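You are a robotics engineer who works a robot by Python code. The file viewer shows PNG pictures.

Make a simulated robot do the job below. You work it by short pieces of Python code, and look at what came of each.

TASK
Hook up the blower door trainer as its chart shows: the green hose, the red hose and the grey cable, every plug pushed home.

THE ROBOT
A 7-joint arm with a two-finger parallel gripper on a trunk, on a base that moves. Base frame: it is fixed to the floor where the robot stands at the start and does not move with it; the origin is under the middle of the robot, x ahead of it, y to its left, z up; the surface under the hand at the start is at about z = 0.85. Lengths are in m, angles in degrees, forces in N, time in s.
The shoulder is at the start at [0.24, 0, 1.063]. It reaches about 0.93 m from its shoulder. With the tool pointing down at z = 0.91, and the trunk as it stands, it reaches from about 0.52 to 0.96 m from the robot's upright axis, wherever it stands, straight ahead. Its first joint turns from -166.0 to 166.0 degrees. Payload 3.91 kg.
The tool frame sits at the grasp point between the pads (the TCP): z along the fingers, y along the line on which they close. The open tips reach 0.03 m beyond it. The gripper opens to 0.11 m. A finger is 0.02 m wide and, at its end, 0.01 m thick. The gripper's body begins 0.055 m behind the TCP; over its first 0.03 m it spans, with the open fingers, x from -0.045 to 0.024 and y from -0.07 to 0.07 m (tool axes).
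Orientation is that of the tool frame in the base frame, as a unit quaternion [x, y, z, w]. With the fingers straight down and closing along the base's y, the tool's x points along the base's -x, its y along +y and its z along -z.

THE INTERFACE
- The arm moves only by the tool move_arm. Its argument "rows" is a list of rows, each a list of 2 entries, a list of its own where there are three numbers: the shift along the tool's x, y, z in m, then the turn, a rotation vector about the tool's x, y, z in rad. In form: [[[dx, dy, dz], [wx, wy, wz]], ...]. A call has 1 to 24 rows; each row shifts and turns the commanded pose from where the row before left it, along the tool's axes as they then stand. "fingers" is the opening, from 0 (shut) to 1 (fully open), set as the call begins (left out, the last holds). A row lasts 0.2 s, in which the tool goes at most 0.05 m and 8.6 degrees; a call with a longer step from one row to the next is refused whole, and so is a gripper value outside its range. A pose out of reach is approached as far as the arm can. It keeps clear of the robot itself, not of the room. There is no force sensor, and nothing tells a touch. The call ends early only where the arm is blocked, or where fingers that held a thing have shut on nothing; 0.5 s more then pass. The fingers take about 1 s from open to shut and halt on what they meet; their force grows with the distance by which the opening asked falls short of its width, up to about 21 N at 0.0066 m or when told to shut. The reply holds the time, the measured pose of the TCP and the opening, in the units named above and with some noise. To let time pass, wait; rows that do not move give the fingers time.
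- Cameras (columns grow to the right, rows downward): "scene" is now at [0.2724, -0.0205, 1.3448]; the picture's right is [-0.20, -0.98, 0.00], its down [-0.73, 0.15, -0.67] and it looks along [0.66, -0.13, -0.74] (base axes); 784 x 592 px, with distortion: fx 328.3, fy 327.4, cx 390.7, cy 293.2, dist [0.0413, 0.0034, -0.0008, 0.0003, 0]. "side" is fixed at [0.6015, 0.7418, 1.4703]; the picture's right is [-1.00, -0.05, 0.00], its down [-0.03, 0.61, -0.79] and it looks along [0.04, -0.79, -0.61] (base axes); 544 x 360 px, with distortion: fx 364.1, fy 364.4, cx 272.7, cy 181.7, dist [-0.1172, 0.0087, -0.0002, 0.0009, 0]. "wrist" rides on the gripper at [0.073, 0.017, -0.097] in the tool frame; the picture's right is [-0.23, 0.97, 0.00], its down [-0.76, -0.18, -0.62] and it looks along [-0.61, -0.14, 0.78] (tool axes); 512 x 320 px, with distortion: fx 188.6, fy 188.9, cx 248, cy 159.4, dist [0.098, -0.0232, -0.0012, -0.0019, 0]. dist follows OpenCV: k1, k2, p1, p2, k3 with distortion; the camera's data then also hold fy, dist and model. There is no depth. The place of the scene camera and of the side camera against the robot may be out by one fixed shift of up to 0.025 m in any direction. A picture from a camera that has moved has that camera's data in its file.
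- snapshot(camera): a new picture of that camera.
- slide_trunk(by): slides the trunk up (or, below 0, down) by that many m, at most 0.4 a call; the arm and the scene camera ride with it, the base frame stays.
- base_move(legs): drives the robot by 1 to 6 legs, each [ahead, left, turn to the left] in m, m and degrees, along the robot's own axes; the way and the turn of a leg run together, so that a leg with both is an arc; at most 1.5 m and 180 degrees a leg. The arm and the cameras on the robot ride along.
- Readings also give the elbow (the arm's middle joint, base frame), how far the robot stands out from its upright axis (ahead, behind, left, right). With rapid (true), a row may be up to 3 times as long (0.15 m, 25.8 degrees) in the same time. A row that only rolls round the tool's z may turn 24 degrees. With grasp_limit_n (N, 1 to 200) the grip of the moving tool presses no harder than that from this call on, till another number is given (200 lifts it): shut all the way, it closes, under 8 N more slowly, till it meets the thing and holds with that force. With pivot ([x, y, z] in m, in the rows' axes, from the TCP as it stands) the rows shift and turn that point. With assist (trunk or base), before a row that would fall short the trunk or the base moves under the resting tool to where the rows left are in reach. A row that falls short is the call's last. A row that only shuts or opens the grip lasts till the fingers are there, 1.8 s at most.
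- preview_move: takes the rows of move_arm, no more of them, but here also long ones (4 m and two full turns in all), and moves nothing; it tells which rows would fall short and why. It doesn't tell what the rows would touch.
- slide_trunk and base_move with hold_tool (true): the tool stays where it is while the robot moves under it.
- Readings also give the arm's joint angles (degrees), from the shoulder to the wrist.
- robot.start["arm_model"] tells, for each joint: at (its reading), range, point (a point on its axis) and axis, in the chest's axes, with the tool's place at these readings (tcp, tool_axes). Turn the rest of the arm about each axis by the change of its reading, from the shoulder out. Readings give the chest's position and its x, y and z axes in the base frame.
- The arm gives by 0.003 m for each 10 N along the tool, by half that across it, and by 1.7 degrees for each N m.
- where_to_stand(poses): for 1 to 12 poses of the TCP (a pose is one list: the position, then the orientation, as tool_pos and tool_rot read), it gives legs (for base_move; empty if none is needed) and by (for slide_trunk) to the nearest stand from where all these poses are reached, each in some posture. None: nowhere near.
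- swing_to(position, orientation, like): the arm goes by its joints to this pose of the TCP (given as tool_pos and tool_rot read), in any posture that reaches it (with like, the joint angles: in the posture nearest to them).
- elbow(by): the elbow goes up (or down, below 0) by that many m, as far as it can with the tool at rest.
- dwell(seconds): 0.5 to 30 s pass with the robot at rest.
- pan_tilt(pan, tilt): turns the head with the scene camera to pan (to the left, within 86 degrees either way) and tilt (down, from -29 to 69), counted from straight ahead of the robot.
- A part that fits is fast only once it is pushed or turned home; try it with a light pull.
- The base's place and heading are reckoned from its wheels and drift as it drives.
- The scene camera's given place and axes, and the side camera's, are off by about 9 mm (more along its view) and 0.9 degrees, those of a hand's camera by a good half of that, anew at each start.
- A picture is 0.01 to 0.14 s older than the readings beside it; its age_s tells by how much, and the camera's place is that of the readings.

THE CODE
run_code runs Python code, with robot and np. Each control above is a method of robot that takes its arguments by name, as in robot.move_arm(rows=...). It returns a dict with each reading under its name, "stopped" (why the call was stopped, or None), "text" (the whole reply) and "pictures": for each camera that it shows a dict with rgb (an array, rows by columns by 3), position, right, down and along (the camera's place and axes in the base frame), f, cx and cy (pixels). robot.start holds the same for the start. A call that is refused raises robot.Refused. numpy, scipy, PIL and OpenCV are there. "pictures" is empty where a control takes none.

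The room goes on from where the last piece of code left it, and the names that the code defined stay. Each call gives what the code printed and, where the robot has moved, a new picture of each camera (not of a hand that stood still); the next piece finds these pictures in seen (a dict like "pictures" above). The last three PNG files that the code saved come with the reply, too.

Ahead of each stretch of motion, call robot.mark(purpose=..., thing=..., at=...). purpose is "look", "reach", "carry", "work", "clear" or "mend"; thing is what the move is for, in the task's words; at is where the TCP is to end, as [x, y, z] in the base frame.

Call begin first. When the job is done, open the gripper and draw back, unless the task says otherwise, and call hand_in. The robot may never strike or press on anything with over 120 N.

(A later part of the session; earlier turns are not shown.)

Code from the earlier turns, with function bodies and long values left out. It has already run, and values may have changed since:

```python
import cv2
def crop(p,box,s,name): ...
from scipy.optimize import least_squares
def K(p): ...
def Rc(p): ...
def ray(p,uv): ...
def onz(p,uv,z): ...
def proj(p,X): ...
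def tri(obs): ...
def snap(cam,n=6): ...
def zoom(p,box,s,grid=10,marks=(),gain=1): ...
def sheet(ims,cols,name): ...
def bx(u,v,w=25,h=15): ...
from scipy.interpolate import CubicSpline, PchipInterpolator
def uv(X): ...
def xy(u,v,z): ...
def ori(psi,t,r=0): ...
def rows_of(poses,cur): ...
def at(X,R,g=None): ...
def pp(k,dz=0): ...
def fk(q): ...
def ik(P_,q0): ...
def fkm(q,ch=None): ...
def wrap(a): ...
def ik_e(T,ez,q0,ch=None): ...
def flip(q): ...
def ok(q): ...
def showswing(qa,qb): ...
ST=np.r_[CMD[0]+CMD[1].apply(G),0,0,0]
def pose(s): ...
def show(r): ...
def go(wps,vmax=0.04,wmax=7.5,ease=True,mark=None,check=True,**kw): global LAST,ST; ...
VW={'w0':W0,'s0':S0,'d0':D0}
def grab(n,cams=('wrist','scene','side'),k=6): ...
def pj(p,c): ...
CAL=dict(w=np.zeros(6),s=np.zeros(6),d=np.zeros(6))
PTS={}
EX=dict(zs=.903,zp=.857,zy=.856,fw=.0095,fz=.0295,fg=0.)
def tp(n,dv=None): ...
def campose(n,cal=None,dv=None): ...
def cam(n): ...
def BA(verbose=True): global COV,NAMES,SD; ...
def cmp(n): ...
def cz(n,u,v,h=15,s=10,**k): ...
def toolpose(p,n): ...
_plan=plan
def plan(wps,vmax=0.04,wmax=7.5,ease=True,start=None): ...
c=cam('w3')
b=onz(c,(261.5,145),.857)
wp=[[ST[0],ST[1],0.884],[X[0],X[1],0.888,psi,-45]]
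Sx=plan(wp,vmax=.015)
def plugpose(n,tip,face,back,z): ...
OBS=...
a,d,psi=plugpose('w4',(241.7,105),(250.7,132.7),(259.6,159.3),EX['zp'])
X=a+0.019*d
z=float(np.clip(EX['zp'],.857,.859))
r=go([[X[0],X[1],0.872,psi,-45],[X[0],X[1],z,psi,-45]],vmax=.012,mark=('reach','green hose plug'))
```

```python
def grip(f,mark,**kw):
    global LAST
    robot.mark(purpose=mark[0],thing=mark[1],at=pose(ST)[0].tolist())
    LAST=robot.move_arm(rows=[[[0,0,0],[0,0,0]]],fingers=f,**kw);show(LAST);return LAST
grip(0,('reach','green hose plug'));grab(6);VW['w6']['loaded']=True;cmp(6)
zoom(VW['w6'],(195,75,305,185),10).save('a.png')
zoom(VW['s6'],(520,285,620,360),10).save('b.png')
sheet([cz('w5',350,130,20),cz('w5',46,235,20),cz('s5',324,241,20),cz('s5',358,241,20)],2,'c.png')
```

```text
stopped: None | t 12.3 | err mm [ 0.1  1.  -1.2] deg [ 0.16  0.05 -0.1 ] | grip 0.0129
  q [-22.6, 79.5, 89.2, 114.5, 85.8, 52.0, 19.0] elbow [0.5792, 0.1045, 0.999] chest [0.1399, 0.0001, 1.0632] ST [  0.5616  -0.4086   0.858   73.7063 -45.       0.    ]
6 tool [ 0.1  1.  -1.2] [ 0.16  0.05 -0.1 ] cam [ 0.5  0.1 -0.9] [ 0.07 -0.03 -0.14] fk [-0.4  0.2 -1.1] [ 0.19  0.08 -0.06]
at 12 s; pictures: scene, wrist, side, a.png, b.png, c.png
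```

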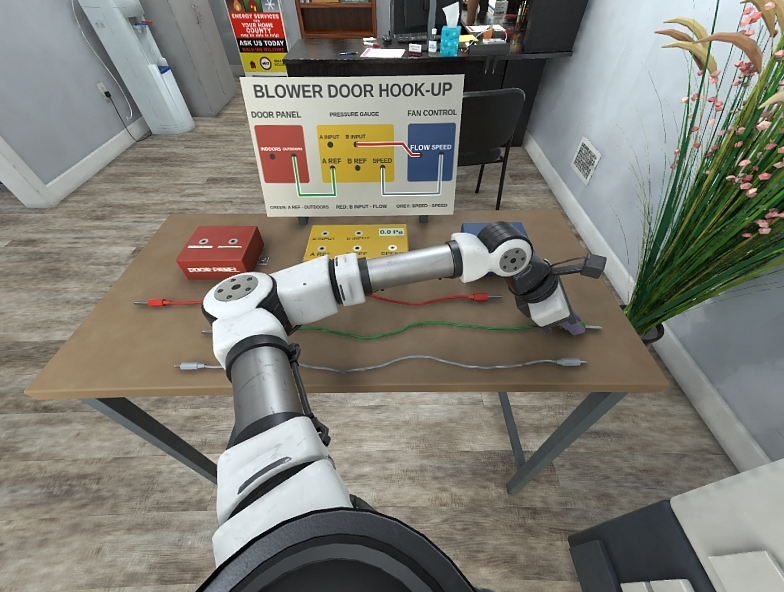

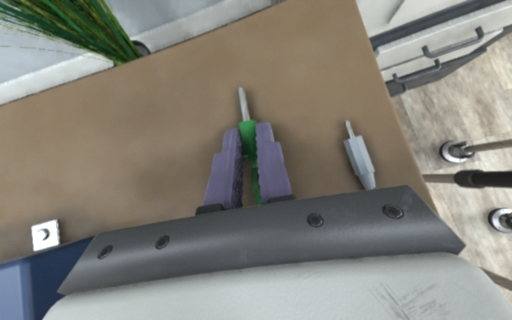

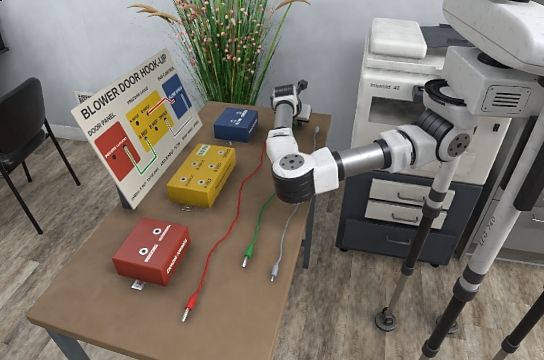

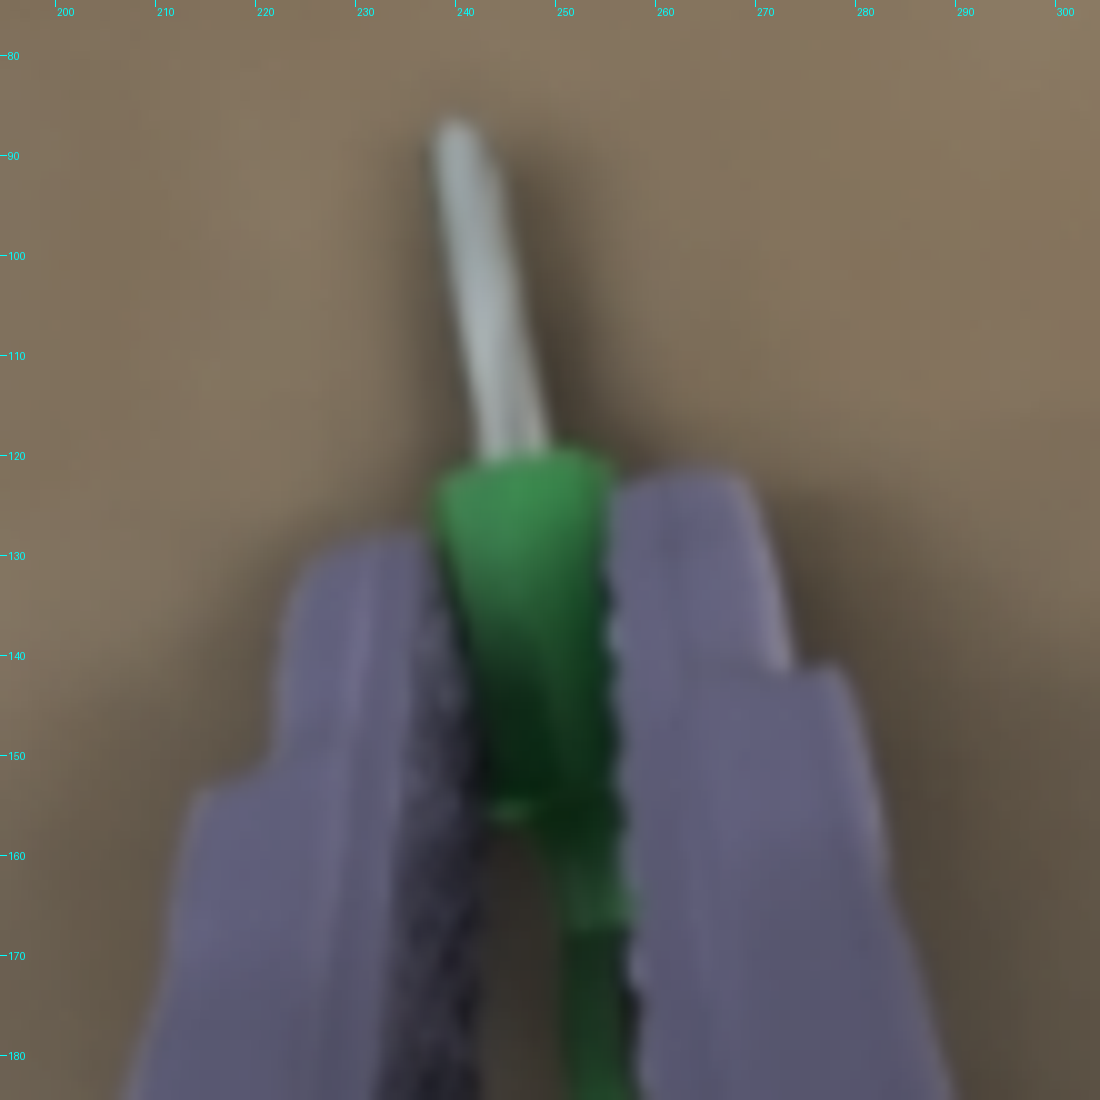

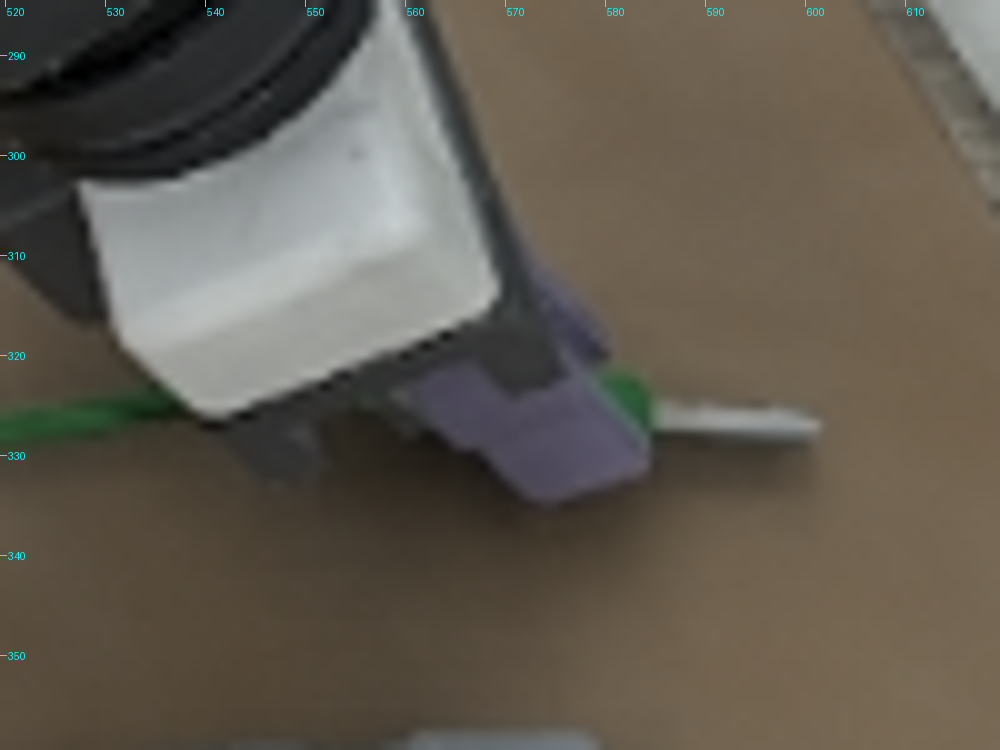

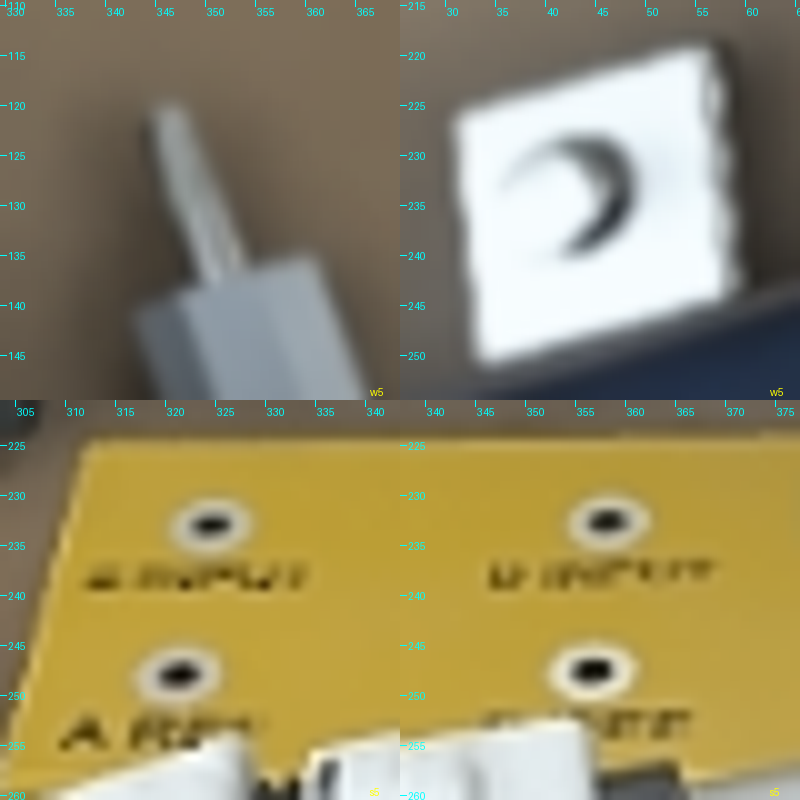

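```python
OBS+=[('yR_tip','w5',(346.2,119.6),.5),('yR_face','w5',(352,137.4),.5),('tab1','w5',(30.7,226),.5),('tab2','w5',(56.7,218.5),.5),
('gR_tip2','w4',(241.7,105),.5),('gR_tip2','w5',(240.4,86.2),.5),('gR_tip2','s5',(601.4,327.3),.6),('gR_face2','w4',(250.7,132.7),.5),('gR_face2','w5',(246.3,121),.5),
('AIN','s5',(324.6,232.9),.25),('AREF','s5',(321.3,247.9),.25),('BIN','s5',(358.3,232.5),.25)]
def W(u,v,z,*a): return [*xy(u,v,z),*a]
print(uv(ST[:3]))
r=go([W(.628,-.29,.90,ST[3],-42),W(.68,-.10,1.03,55,10)],vmax=.035,mark=('carry','green hose plug'))
if r: grab(7);cmp(7)
zoom(VW['w7'],(195,75,305,185),8).save('a.png')
zoom(VW['d7'],(140,40,380,300),4,grid=20).save('b.png')
```

```text
[ 0.6267 -0.2994  0.858 ]
stopped: None | t 15.0 | err mm [-0.9 -0.7 -1.2] deg [ 0.01 -0.09  0.13] | grip 0.0129
  q [-22.5, 113.7, 79.2, 103.4, 71.1, 101.7, 41.6] elbow [0.5544, 0.0908, 1.2131] chest [0.1399, 0.0, 1.0632] ST [ 0.6504 -0.2222  1.03   55.     10.      0.    ]
7 tool [-0.9 -0.7 -1.2] [ 0.01 -0.09  0.13] cam [-1.  -1.   0.5] [-0.1  -0.12  0.01] fk [-0.8 -0.4 -0.3] [-0.07 -0.06  0.19]
at 15 s; pictures: scene, wrist, side, a.png, b.png
```

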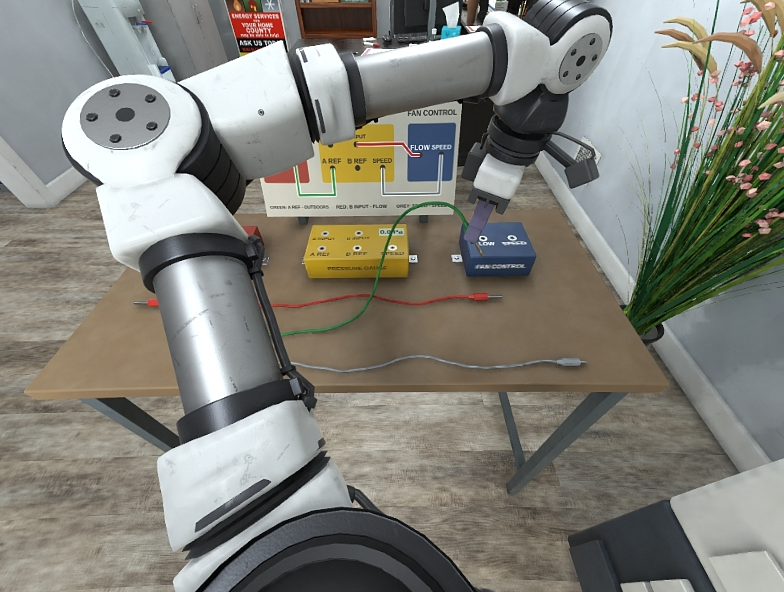

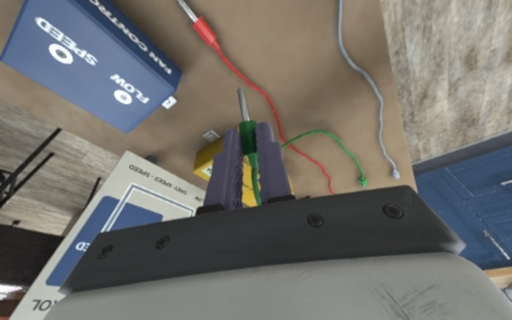

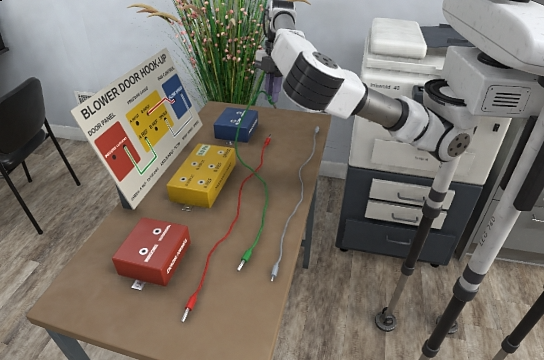

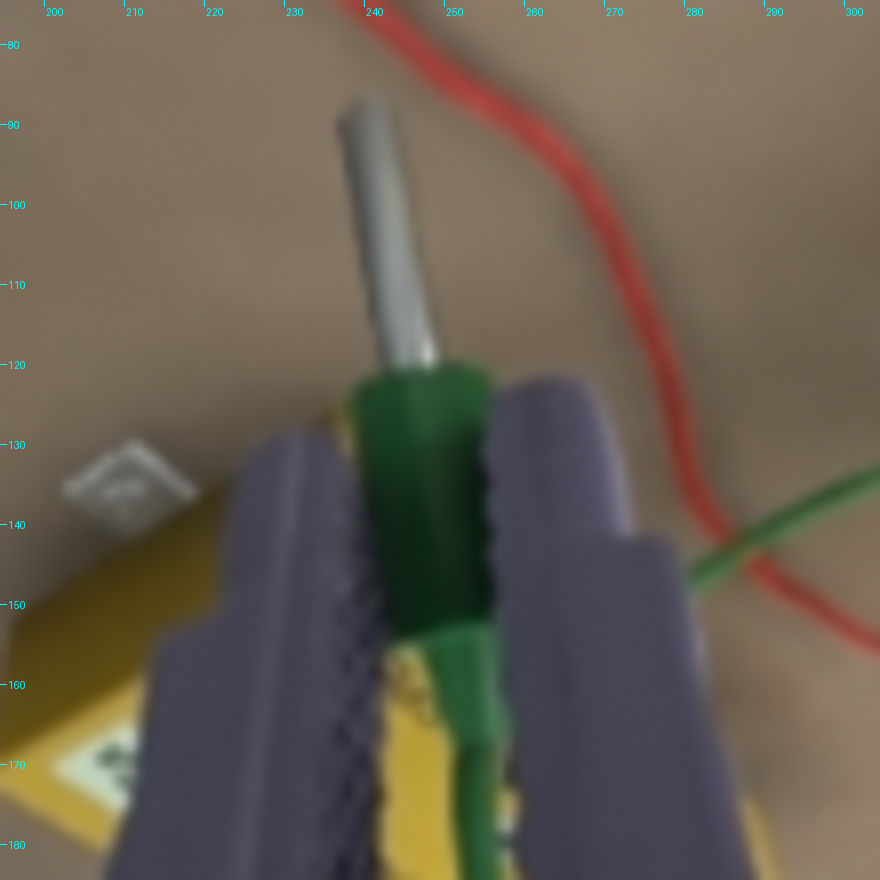

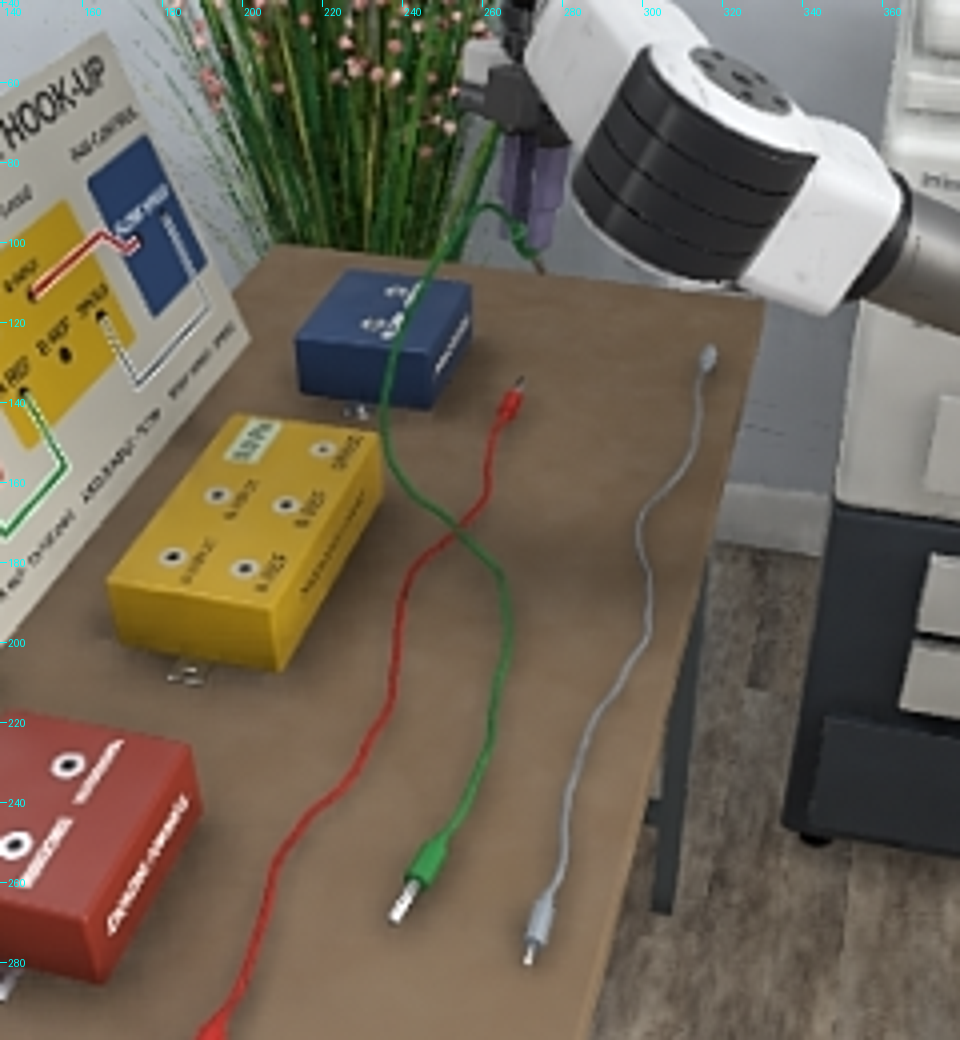

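```python
r=go([W(.715,.06,1.05,60,32),W(.765,.15,1.02,60,45)],vmax=.035,mark=('carry','green hose plug to A REF'))
if r: grab(8);cmp(8)
zoom(VW['w8'],(120,0,400,200),5).save('a.png')
sheet([cz('w7',61,53,20),cz('w7',123,97,20),cz('w7',190,20,20),cz('w7',395,172,20),cz('s7',478,245,20),cz('d7',271,102,20)],3,'b.png')
```

```text
stopped: None | t 17.4 | err mm [-0.6  0.9 -0.5] deg [-0.16  0.02  0.27] | grip 0.0129
  q [-38.3, 119.2, 94.7, 106.0, 99.9, 103.9, 56.9] elbow [0.5093, 0.1651, 1.2377] chest [0.1394, -0.0001, 1.0629] ST [ 0.7795  0.0081  1.02   60.     45.      0.    ]
8 tool [-0.6  0.9 -0.5] [-0.16  0.02  0.27] cam [ 0.5 -1.   1.1] [-0.14  0.11  0.13] fk [-1.4 -0.5 -0.6] [-0.11 -0.02  0.2 ]
at 18 s; pictures: scene, wrist, side, a.png, b.png
```

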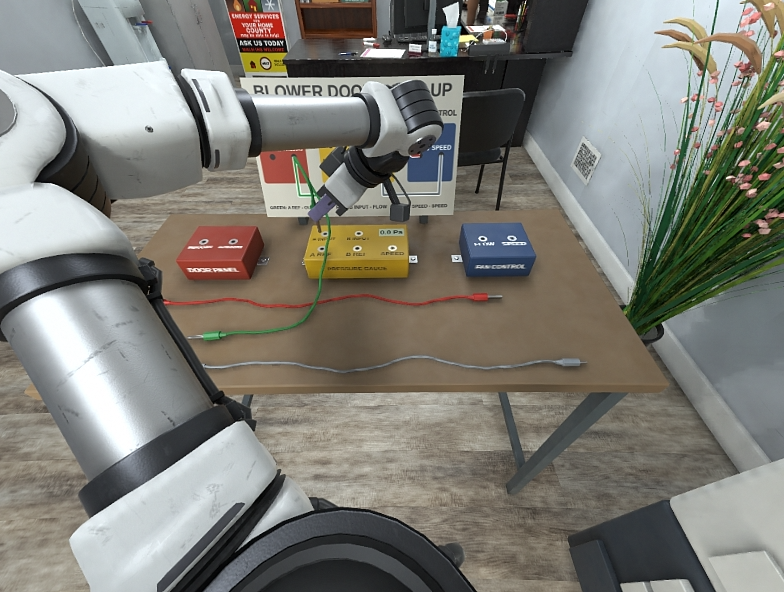

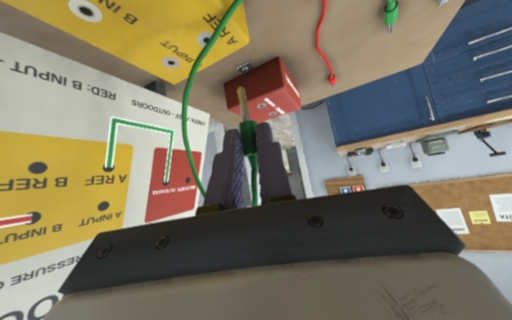

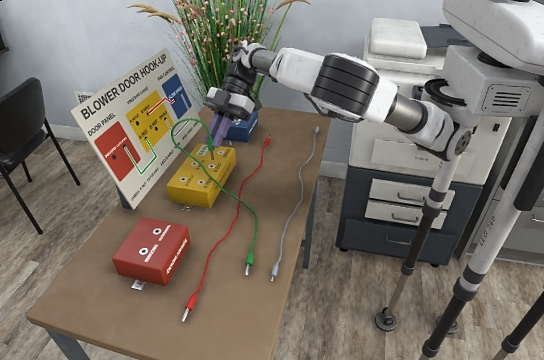

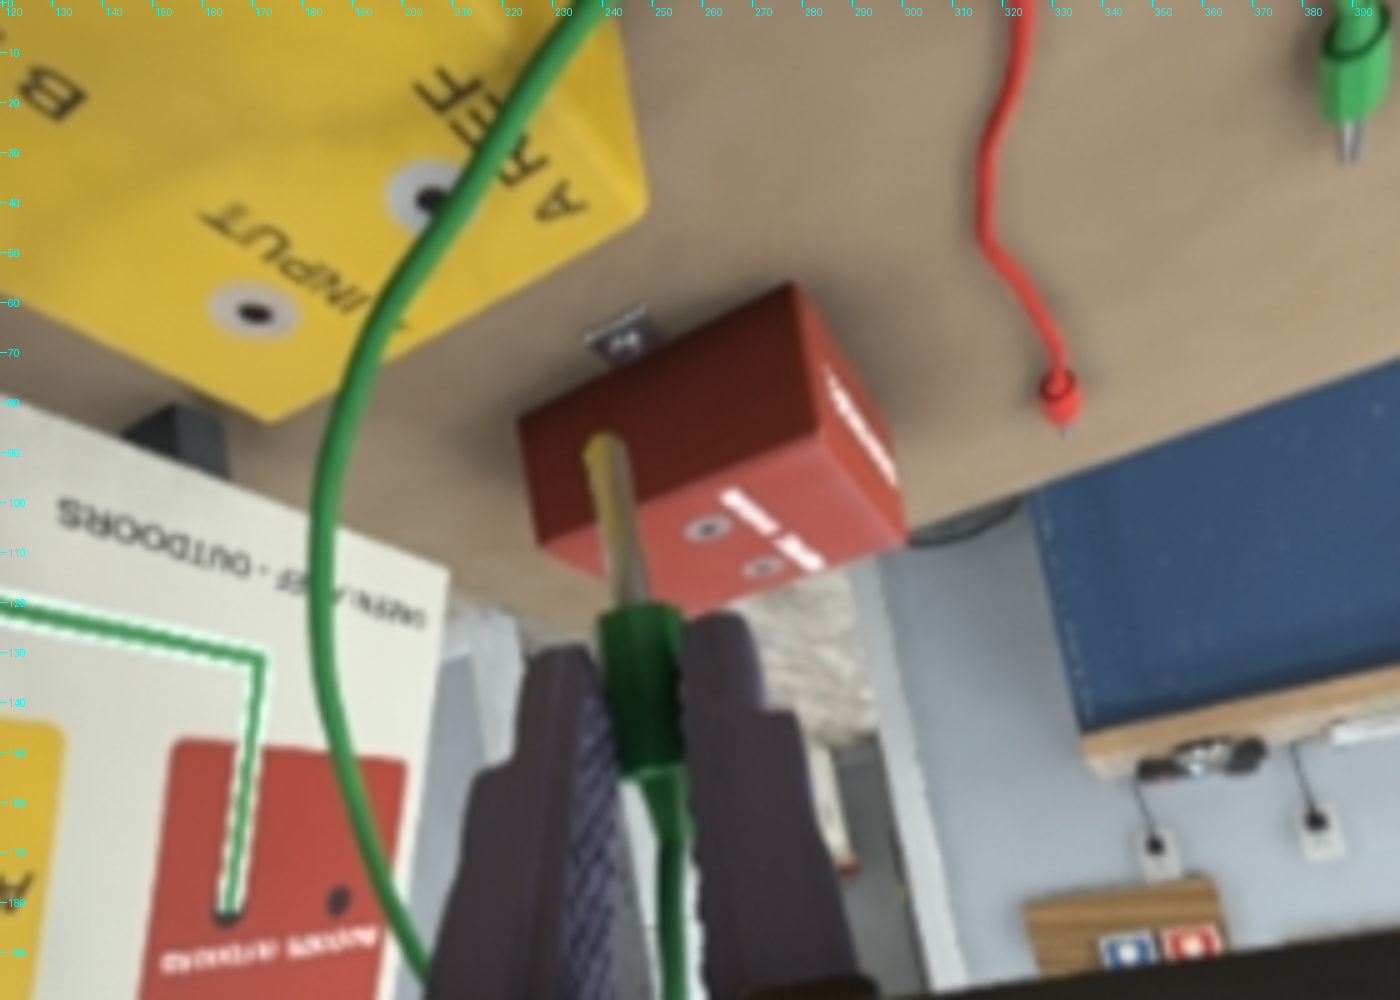

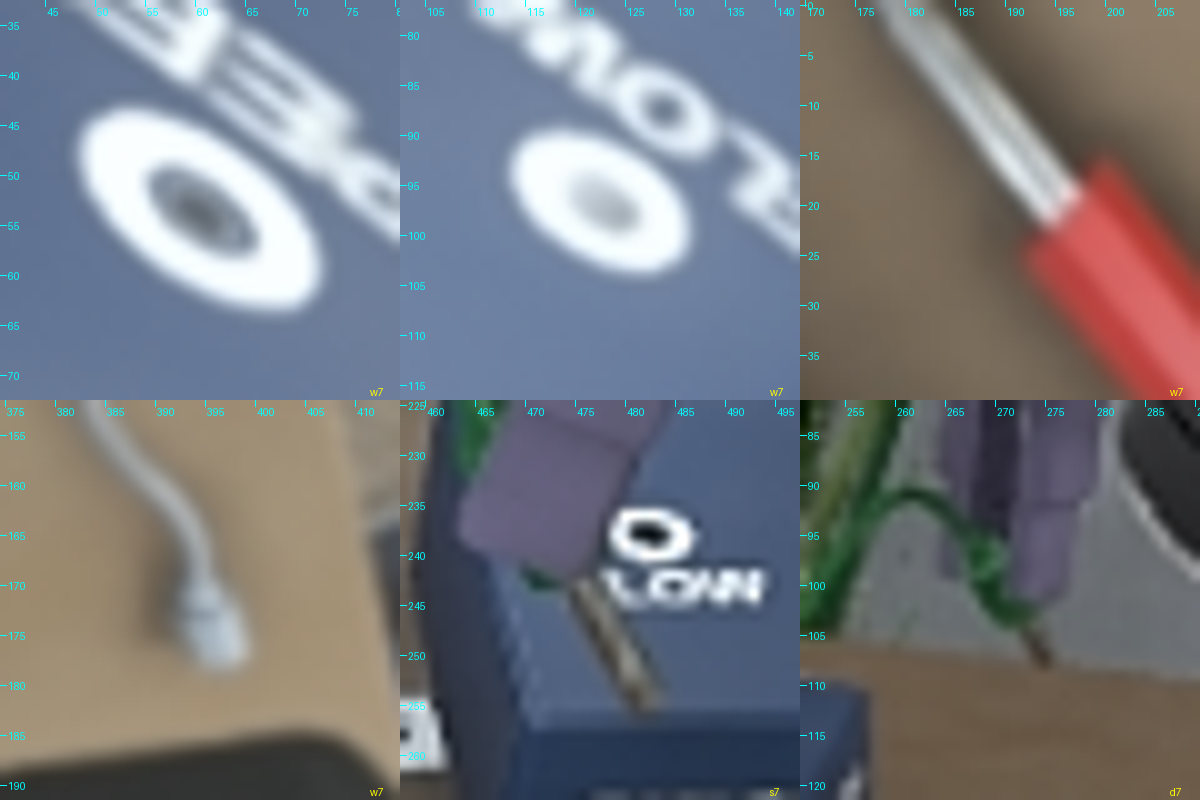

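```python
sheet([zoom(VW['s8'],(270,140,370,345),6),zoom(VW['d8'],(160,105,270,285),7)],2,'a.png')
sheet([cz('w8',86,20,20),cz('w8',171,62,20),cz('w8',206,40,20),cz('w8',266,108,20),cz('s8',318,222,20),cz('d8',212,150,20)],3,'b.png')
def curve3(n1,pts1,n2,pts2):
    c1,c2=cam(n1),cam(n2);P2=np.array(pts2,float);s=np.linspace(0,len(P2)-1,200);P2=CubicSpline(np.arange(len(P2)),P2)(s);j0=0
    for u in pts1:
        e=[np.abs(tri([(c1,np.array(u)),(c2,v)])[1]).sum() for v in P2];j=int(np.argmin(e));print(u,P2[j].round(),uv(tri([(c1,np.array(u)),(c2,P2[j])])[0]).round(3),e[j])
```

```text
at 18 s; pictures: a.png, b.png
```

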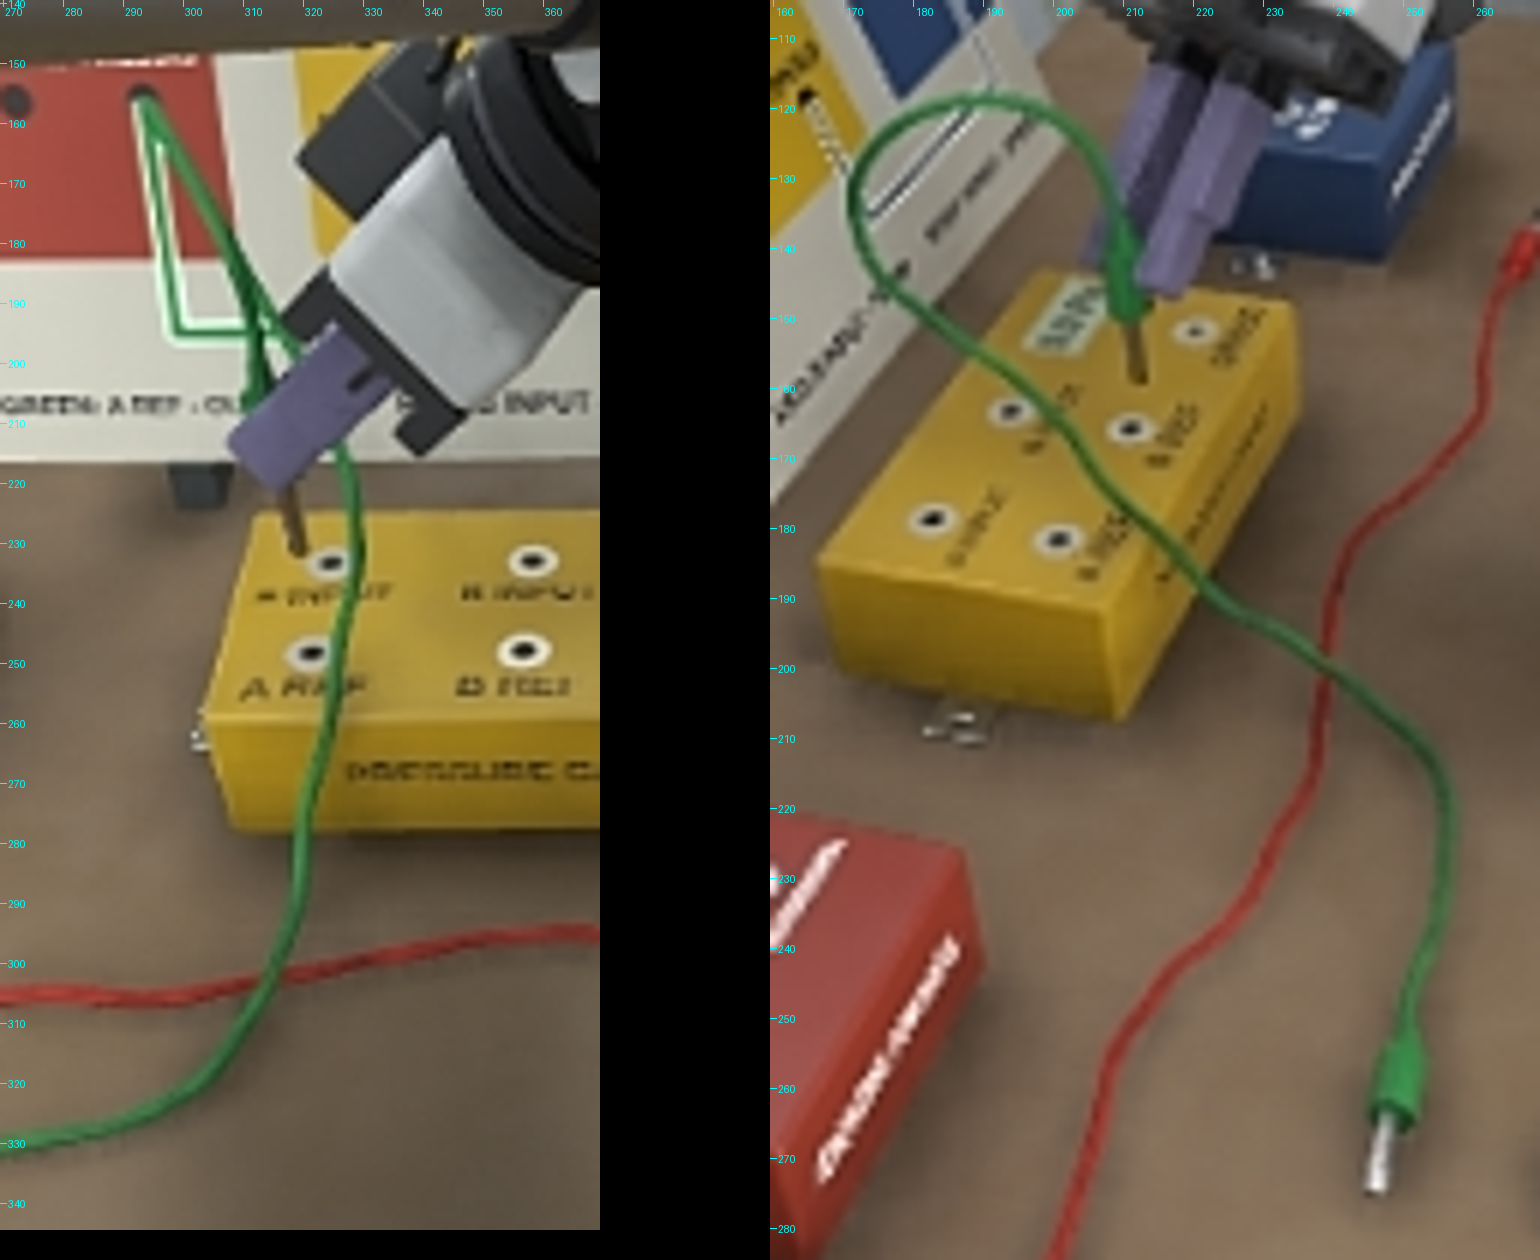

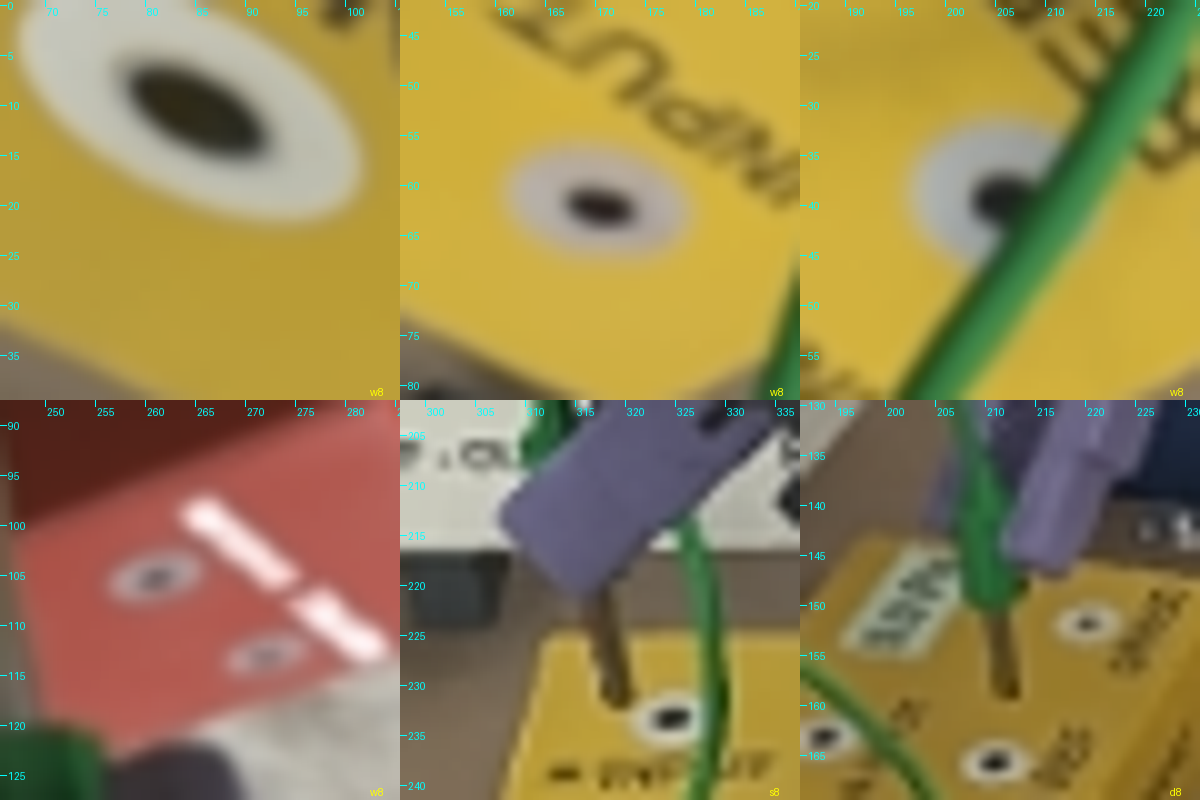

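```python
from scipy.ndimage import gaussian_filter, map_coordinates
def fitsock(n,k,u0=None,rh=None,rr=0.0095,dbg=False):
    c=cam(n);X=PTS[k] if u0 is None else onz(c,u0,EX['zs']);th=np.linspace(0,6.28,24)
    ring=proj(c,X+0.0115*np.c_[np.cos(th),np.sin(th),0*th]);H,Wd=c['rgb'].shape[:2]
    a=np.maximum(np.floor(ring.min(0)).astype(int)-1,0);b=np.minimum(np.ceil(ring.max(0)).astype(int)+2,[Wd,H]);ss=4
    uu,vv=np.meshgrid((np.arange((b[0]-a[0])*ss)+.5)/ss-.5+a[0],(np.arange((b[1]-a[1])*ss)+.5)/ss-.5+a[1])
    nn=cv2.undistortPointsIter(np.c_[uu.ravel(),vv.ravel()][:,None],K(c),np.array(c['dist'],float),None,None,(3,30,1e-9))[:,0]
    D=np.c_[nn,np.ones(len(nn))]@Rc(c).T;Pw=(c['position']+D*((X[2]-c['position'][2])/D[:,2:]))[:,:2].reshape(*uu.shape,2)
    I=c['rgb'][a[1]:b[1],a[0]:b[0]];ds=lambda A:A.reshape(I.shape[0],ss,I.shape[1],ss).mean((1,3))
    px=np.linalg.norm(X-c['position'])/c['f']/ss
    m=ds(np.linalg.norm(Pw-X[:2],axis=2))<0.0115
    gm=(I[...,1]>I[...,0]*1.15)&(I[...,1]>I[...,2]*1.15);m&=~cv2.dilate(gm.astype(np.uint8),np.ones((3,3))).astype(bool)
    def f(x):
        r=np.linalg.norm(Pw-X[:2]-x[:2]/1000,axis=2)
        B=[ds(gaussian_filter(1/(1+np.exp(np.clip((r-q/1000)/(px*.5),-30,30))),abs(x[4])*ss))[m] for q in x[2:4]]
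        A=np.c_[np.array(B).T,np.ones(m.sum())];co=np.linalg.lstsq(A,I[m],rcond=None)[0]
        return np.r_[(A@co-I[m]).ravel(),(x[2]-3.5)*3,(x[3]-9.5)*3]
    s=least_squares(f,[0,0,3.5,9.5,.7],loss='soft_l1',f_scale=6,diff_step=None)
    u=proj(c,X+np.r_[s.x[:2]/1000,0])
    if dbg: print(n,k,u.round(2),'d mm',s.x.round(2),'rms',np.sqrt((s.fun**2).mean()).round(1))
    return u
SOFF={}
def soff(n,box=(440,215,545,285)):
    g=lambda v:cv2.GaussianBlur(VW[v]['rgb'][box[1]:box[3],box[0]:box[2]].mean(2).astype(np.float32),(0,0),.8)
    M=np.eye(2,3,dtype=np.float32);cc,M=cv2.findTransformECC(g('s0'),g(n),M,cv2.MOTION_TRANSLATION,(3,50,1e-6));SOFF[n]=M[:,2].astype(float);print(n,'off',SOFF[n],round(cc,3));return SOFF[n]
def addo(k,n,u,sg):
    global OBS
    OBS=[o for o in OBS if not(o[0]==k and o[1]==n)]+[(k,n,tuple(np.array(u)-SOFF.get(n,0)),sg)]
RB=(178,222,262,268)
soff('s5',RB);soff('s8');soff('s7',(500,215,545,285));soff('s1')
for k,n in [('FLOW','w0'),('FSP','w0'),('FSP','w2'),('FLOW','s0'),('FSP','s0'),('GSP','s0'),('IND','s0'),('OUT','s0'),('AIN','s5'),('AREF','s5'),('BIN','s5')]+[(k,'d0') for k in ['IND','OUT','GSP','AREF','AIN','BIN','BREF']]:
    addo(k,n,fitsock(n,k,dbg=True),.15 if n!='w2' else .3)
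for k,n,u in [('FSP','w7',(60.7,53.5)),('FLOW','w7',(123,96.7)),('BIN','w8',(85.3,10.7)),('AIN','w8',(170.6,62.2)),('AREF','w8',(206,39.5)),('OUT','w8',(261,105.2)),('IND','w8',(272,113))]:
    addo(k,n,fitsock(n,k,u,dbg=True),.2 if k!='AREF' else .4)
addo('rR_face','w7',(195.7,20.7),.8)
for n,u in [('w7',(240,86.4)),('w8',(240,86.2)),('s7',(482.2,255.2)),('d7',(275.2,108)),('s8',(319.4,232)),('d8',(212.4,159))]: addo('@tip1',n,u,.4)
for n,u in [('w7',(246.5,121)),('w8',(246.5,121)),('d8',(210.9,148))]: addo('@face1',n,u,.6)
BA()
curve3('s8',[(305,176),(296,161),(311,190),(327,215),(328.8,230),(326,250),(322.5,270),(319.3,290),(310,310),(300,322)],'d8',[(208,132),(200,121),(188,118.6),(176,123),(171.5,134),(176,145),(188,155),(200,165),(209,176),(222,189),(238,199),(251,209),(256.5,220)])
```

```text
s5 off [-0.0299 -0.0058] 0.999
s8 off [-0.0713  0.2688] 0.985
s7 off [-0.06   -0.1139] 0.997
s1 off [-0.0198 -0.0476] 0.999
w0 FLOW [281.52 191.44] d mm [ 0.27 -0.14  3.68 10.32  0.83] rms 3.9
w0 FSP [257.04 192.1 ] d mm [-0.   -0.15  4.59  9.14  0.72] rms 5.8
w2 FSP [ 11.68 285.25] d mm [-0.26  0.14  4.27  9.25  0.53] rms 7.8
s0 FLOW [482.38 238.  ] d mm [-0.28 -0.24  4.28  9.19  0.2 ] rms 10.7
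s0 FSP [511.65 237.48] d mm [-0.42 -0.08  4.31  9.11  0.19] rms 13.7
s0 GSP [392.1  247.32] d mm [-0.18 -0.15  4.07  9.04  0.29] rms 11.3
s0 IND [203.19 241.  ] d mm [-0.54 -0.52  3.88  9.14 -0.01] rms 9.2
s0 OUT [232.53 240.87] d mm [-0.65 -0.2   4.    9.1  -0.03] rms 7.7
s5 AIN [324.66 233.08] d mm [-0.27 -0.06  3.63  8.83 -0.25] rms 6.7
s5 AREF [321.45 248.04] d mm [0.22 0.44 3.77 8.92 0.33] rms 5.9
s5 BIN [358.3  232.71] d mm [-0.51  0.38  3.95  9.07  0.17] rms 5.7
d0 IND [143.22 250.8 ] d mm [-0.54  0.32  3.94  9.35  0.03] rms 12.6
d0 OUT [156.63 230.84] d mm [-0.45  0.54  4.2   9.2   0.39] rms 10.2
d0 GSP [220.3  151.83] d mm [-0.24  0.2   2.58  9.34  0.38] rms 3.1
d0 AREF [200.78 181.65] d mm [-0.33  0.61  3.97  8.99  0.35] rms 3.6
d0 AIN [182.78 178.69] d mm [-0.22 -0.04  3.88  8.97 -0.03] rms 6.3
d0 BIN [193.93 163.31] d mm [-0.47  0.49  3.72  8.98  0.46] rms 4.5
d0 BREF [211.06 165.73] d mm [-0.26 -0.54  3.64  8.83  0.38] rms 5.6
w7 FSP [60.83 53.86] d mm [0.34 0.14 4.16 9.42 0.55] rms 6.5
w7 FLOW [122.82  96.89] d mm [ 0.42 -0.08  3.77  9.54  0.55] rms 5.9
w8 BIN [85.27 10.66] d mm [-0.02 -0.02  3.85  9.29  1.01] rms 4.9
w8 AIN [170.58  62.22] d mm [0.04 0.   3.28 9.17 0.79] rms 5.0
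w8 AREF [206.16  39.68] d mm [0.08 0.25 2.9  9.43 1.15] rms 5.7
w8 OUT [261.18 105.26] d mm [-0.03  0.57  3.7   9.13  0.8 ] rms 3.8
w8 IND [272.24 112.98] d mm [-0.34  0.46  4.26  9.32  0.79] rms 3.8
rms 0.43 big []
{'zs': (np.float64(0.9057), np.float64(0.7)), 'zp': (np.float64(0.8577), np.float64(0.9)), 'zy': (np.float64(0.8562), np.float64(0.8)), 'fw': (np.float64(0.0096), np.float64(0.2)), 'fz': (np.float64(0.0292), np.float64(0.4)), 'fg': (np.float64(0.0006), np.float64(0.2))}
w [ 3.6  0.3 -1.3] [-0.19 -0.12  0.53] +- [0.4 0.3 0.5]
s [ -3.  -10.2  -9.9] [ 0.76 -0.77  0.23] +- [1.5 1.8 1.6]
d [-2.8 -1.   0.1] [-0.02  0.26 -0.19] +- [2.6 2.7 3.8]
@face1 [0.0088 0.0001 0.0379] [0.0086 0.0017 0.0379] [1.1 0.4 2. ]
@tip1 [ 0.0285 -0.0003  0.0604] [0.0281 0.0049 0.0604] [0.4 0.3 0.9]
AIN [0.864  0.0047 0.9057] [0.8487 0.162  0.9057] [0.9 0.7 0.7]
AREF [0.8145 0.0142 0.9057] [0.7983 0.1624 0.9057] [0.8 0.8 0.7]
BIN [ 0.8502 -0.0665  0.9057] [0.8481 0.0896 0.9057] [0.9 0.5 0.7]
BREF [ 0.8007 -0.0569  0.9057] [0.7977 0.0899 0.9057] [0.8 0.7 0.7]
FLOW [ 0.7764 -0.3179  0.9057] [ 0.8213 -0.1711  0.9057] [0.7 0.3 0.7]
FSP [ 0.7648 -0.3769  0.9057] [ 0.8207 -0.2313  0.9057] [0.7 0.3 0.7]
GSP [ 0.7868 -0.1278  0.9057] [0.7969 0.0177 0.9057] [0.8 0.5 0.7]
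IND [0.8877 0.254  0.9057] [0.8265 0.4115 0.9057] [1.  1.4 0.7]
OUT [0.8763 0.1949 0.9057] [0.8261 0.3513 0.9057] [1.  1.2 0.7]
cBL [1.108  0.3949 0.8488] [1.0175 0.5902 0.8488] [3.2 2.7 2.7]
cBR [ 0.9187 -0.5882  0.8486] [ 1.0105 -0.4109  0.8486] [4.4 3.3 3.6]
cFR [ 0.436  -0.4964  0.8469] [ 0.5192 -0.4086  0.8469] [0.8 1.  1.5]
gL_face [0.6783 0.2142 0.8577] [0.6279 0.3342 0.8577] [1.3 1.5 0.9]
gL_tip [0.6831 0.2404 0.8577] [0.6279 0.3609 0.8577] [1.3 1.5 0.9]
gR_face [ 0.5568 -0.4276  0.8578] [ 0.6254 -0.319   0.8578] [0.5 0.5 0.9]
gR_face2 [ 0.5562 -0.427   0.8577] [ 0.6247 -0.3185  0.8577] [0.4 0.5 0.9]
gR_tip [ 0.5515 -0.456   0.8578] [ 0.6253 -0.3479  0.8578] [0.5 0.6 0.9]
gR_tip2 [ 0.5479 -0.4547  0.8578] [ 0.6216 -0.3472  0.8578] [0.4 0.6 0.9]
rL_face [0.7779 0.3528 0.8579] [0.7006 0.4887 0.8579] [1.3 1.9 0.9]
rL_tip [0.7832 0.3791 0.8577] [0.701  0.5155 0.8577] [1.3 1.9 0.9]
rR_face [ 0.6592 -0.2893  0.8578] [ 0.7009 -0.1643  0.8578] [0.9 0.7 0.9]
rR_tip [ 0.6535 -0.3186  0.8577] [ 0.7006 -0.1941  0.8577] [1.1 1.  0.9]
tab1 [ 0.7659 -0.4353  0.8521] [ 0.8324 -0.2884  0.8521] [2.9 0.9 2.4]
tab2 [ 0.7417 -0.4304  0.8518] [ 0.8077 -0.2881  0.8518] [3.  0.9 2.7]
yL_face [0.618  0.2609 0.8562] [0.5601 0.3692 0.8562] [1.2 1.5 0.9]
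yL_tip [0.6203 0.2726 0.8561] [0.5603 0.3811 0.8561] [1.3 1.6 0.9]
yR_face [ 0.4944 -0.3787  0.8562] [ 0.5551 -0.2823  0.8562] [0.3 0.3 0.8]
yR_tip [ 0.4917 -0.3922  0.8562] [ 0.5549 -0.296   0.8562] [0.3 0.3 0.8]
(305, 176) [203. 123.] [0.775 0.157 1.074] 0.2
(296, 161) [193. 119.] [0.792 0.17  1.09 ] 0.2
(311, 190) [207. 130.] [0.769 0.15  1.053] 0.1
(327, 215) [190. 156.] [0.827 0.145 0.966] 0.7
(328.8, 230) [199. 164.] [0.806 0.142 0.945] 0.2
(326, 250) [209. 176.] [0.779 0.149 0.916] 0.0
(322.5, 270) [220. 187.] [0.749 0.156 0.891] 0.7
(319.3, 290) [233. 196.] [0.713 0.161 0.872] 0.8
(310, 310) [247. 206.] [0.672 0.175 0.86 ] 0.7
(300, 322) [255. 214.] [0.649 0.191 0.852] 0.30000000000000004
at 18 s; pictures: none, as the robot has not moved
```

```python
r=go([W(.755,.245,1.015,72,45),W(.76,.265,.975,75,45)],vmax=.03,mark=('carry','green hose plug to A REF'))
if r: grab(9);cmp(9)
sheet([zoom(VW['s9'],(170,140,370,360),4),zoom(VW['d9'],(120,105,290,300),4)],2,'a.png')
```

```text
stopped: None | t 19.4 | err mm [-2.6 -1.  -2.1] deg [-0.03  0.25 -0.02] | grip 0.0129
  q [-44.9, 114.7, 101.0, 100.0, 103.3, 102.7, 55.0] elbow [0.497, 0.2092, 1.2081] chest [0.1394, -0.0002, 1.0624] ST [ 0.7956  0.1221  0.975  75.     45.      0.    ]
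9 tool [-2.6 -1.  -2.1] [-0.03  0.25 -0.02] cam [-2.3 -0.7  0.7] [-0.02  0.21 -0.26] fk [-2.8 -1.2 -1.6] [ 0.02  0.24 -0.16]
at 20 s; pictures: scene, wrist, side, a.png
```

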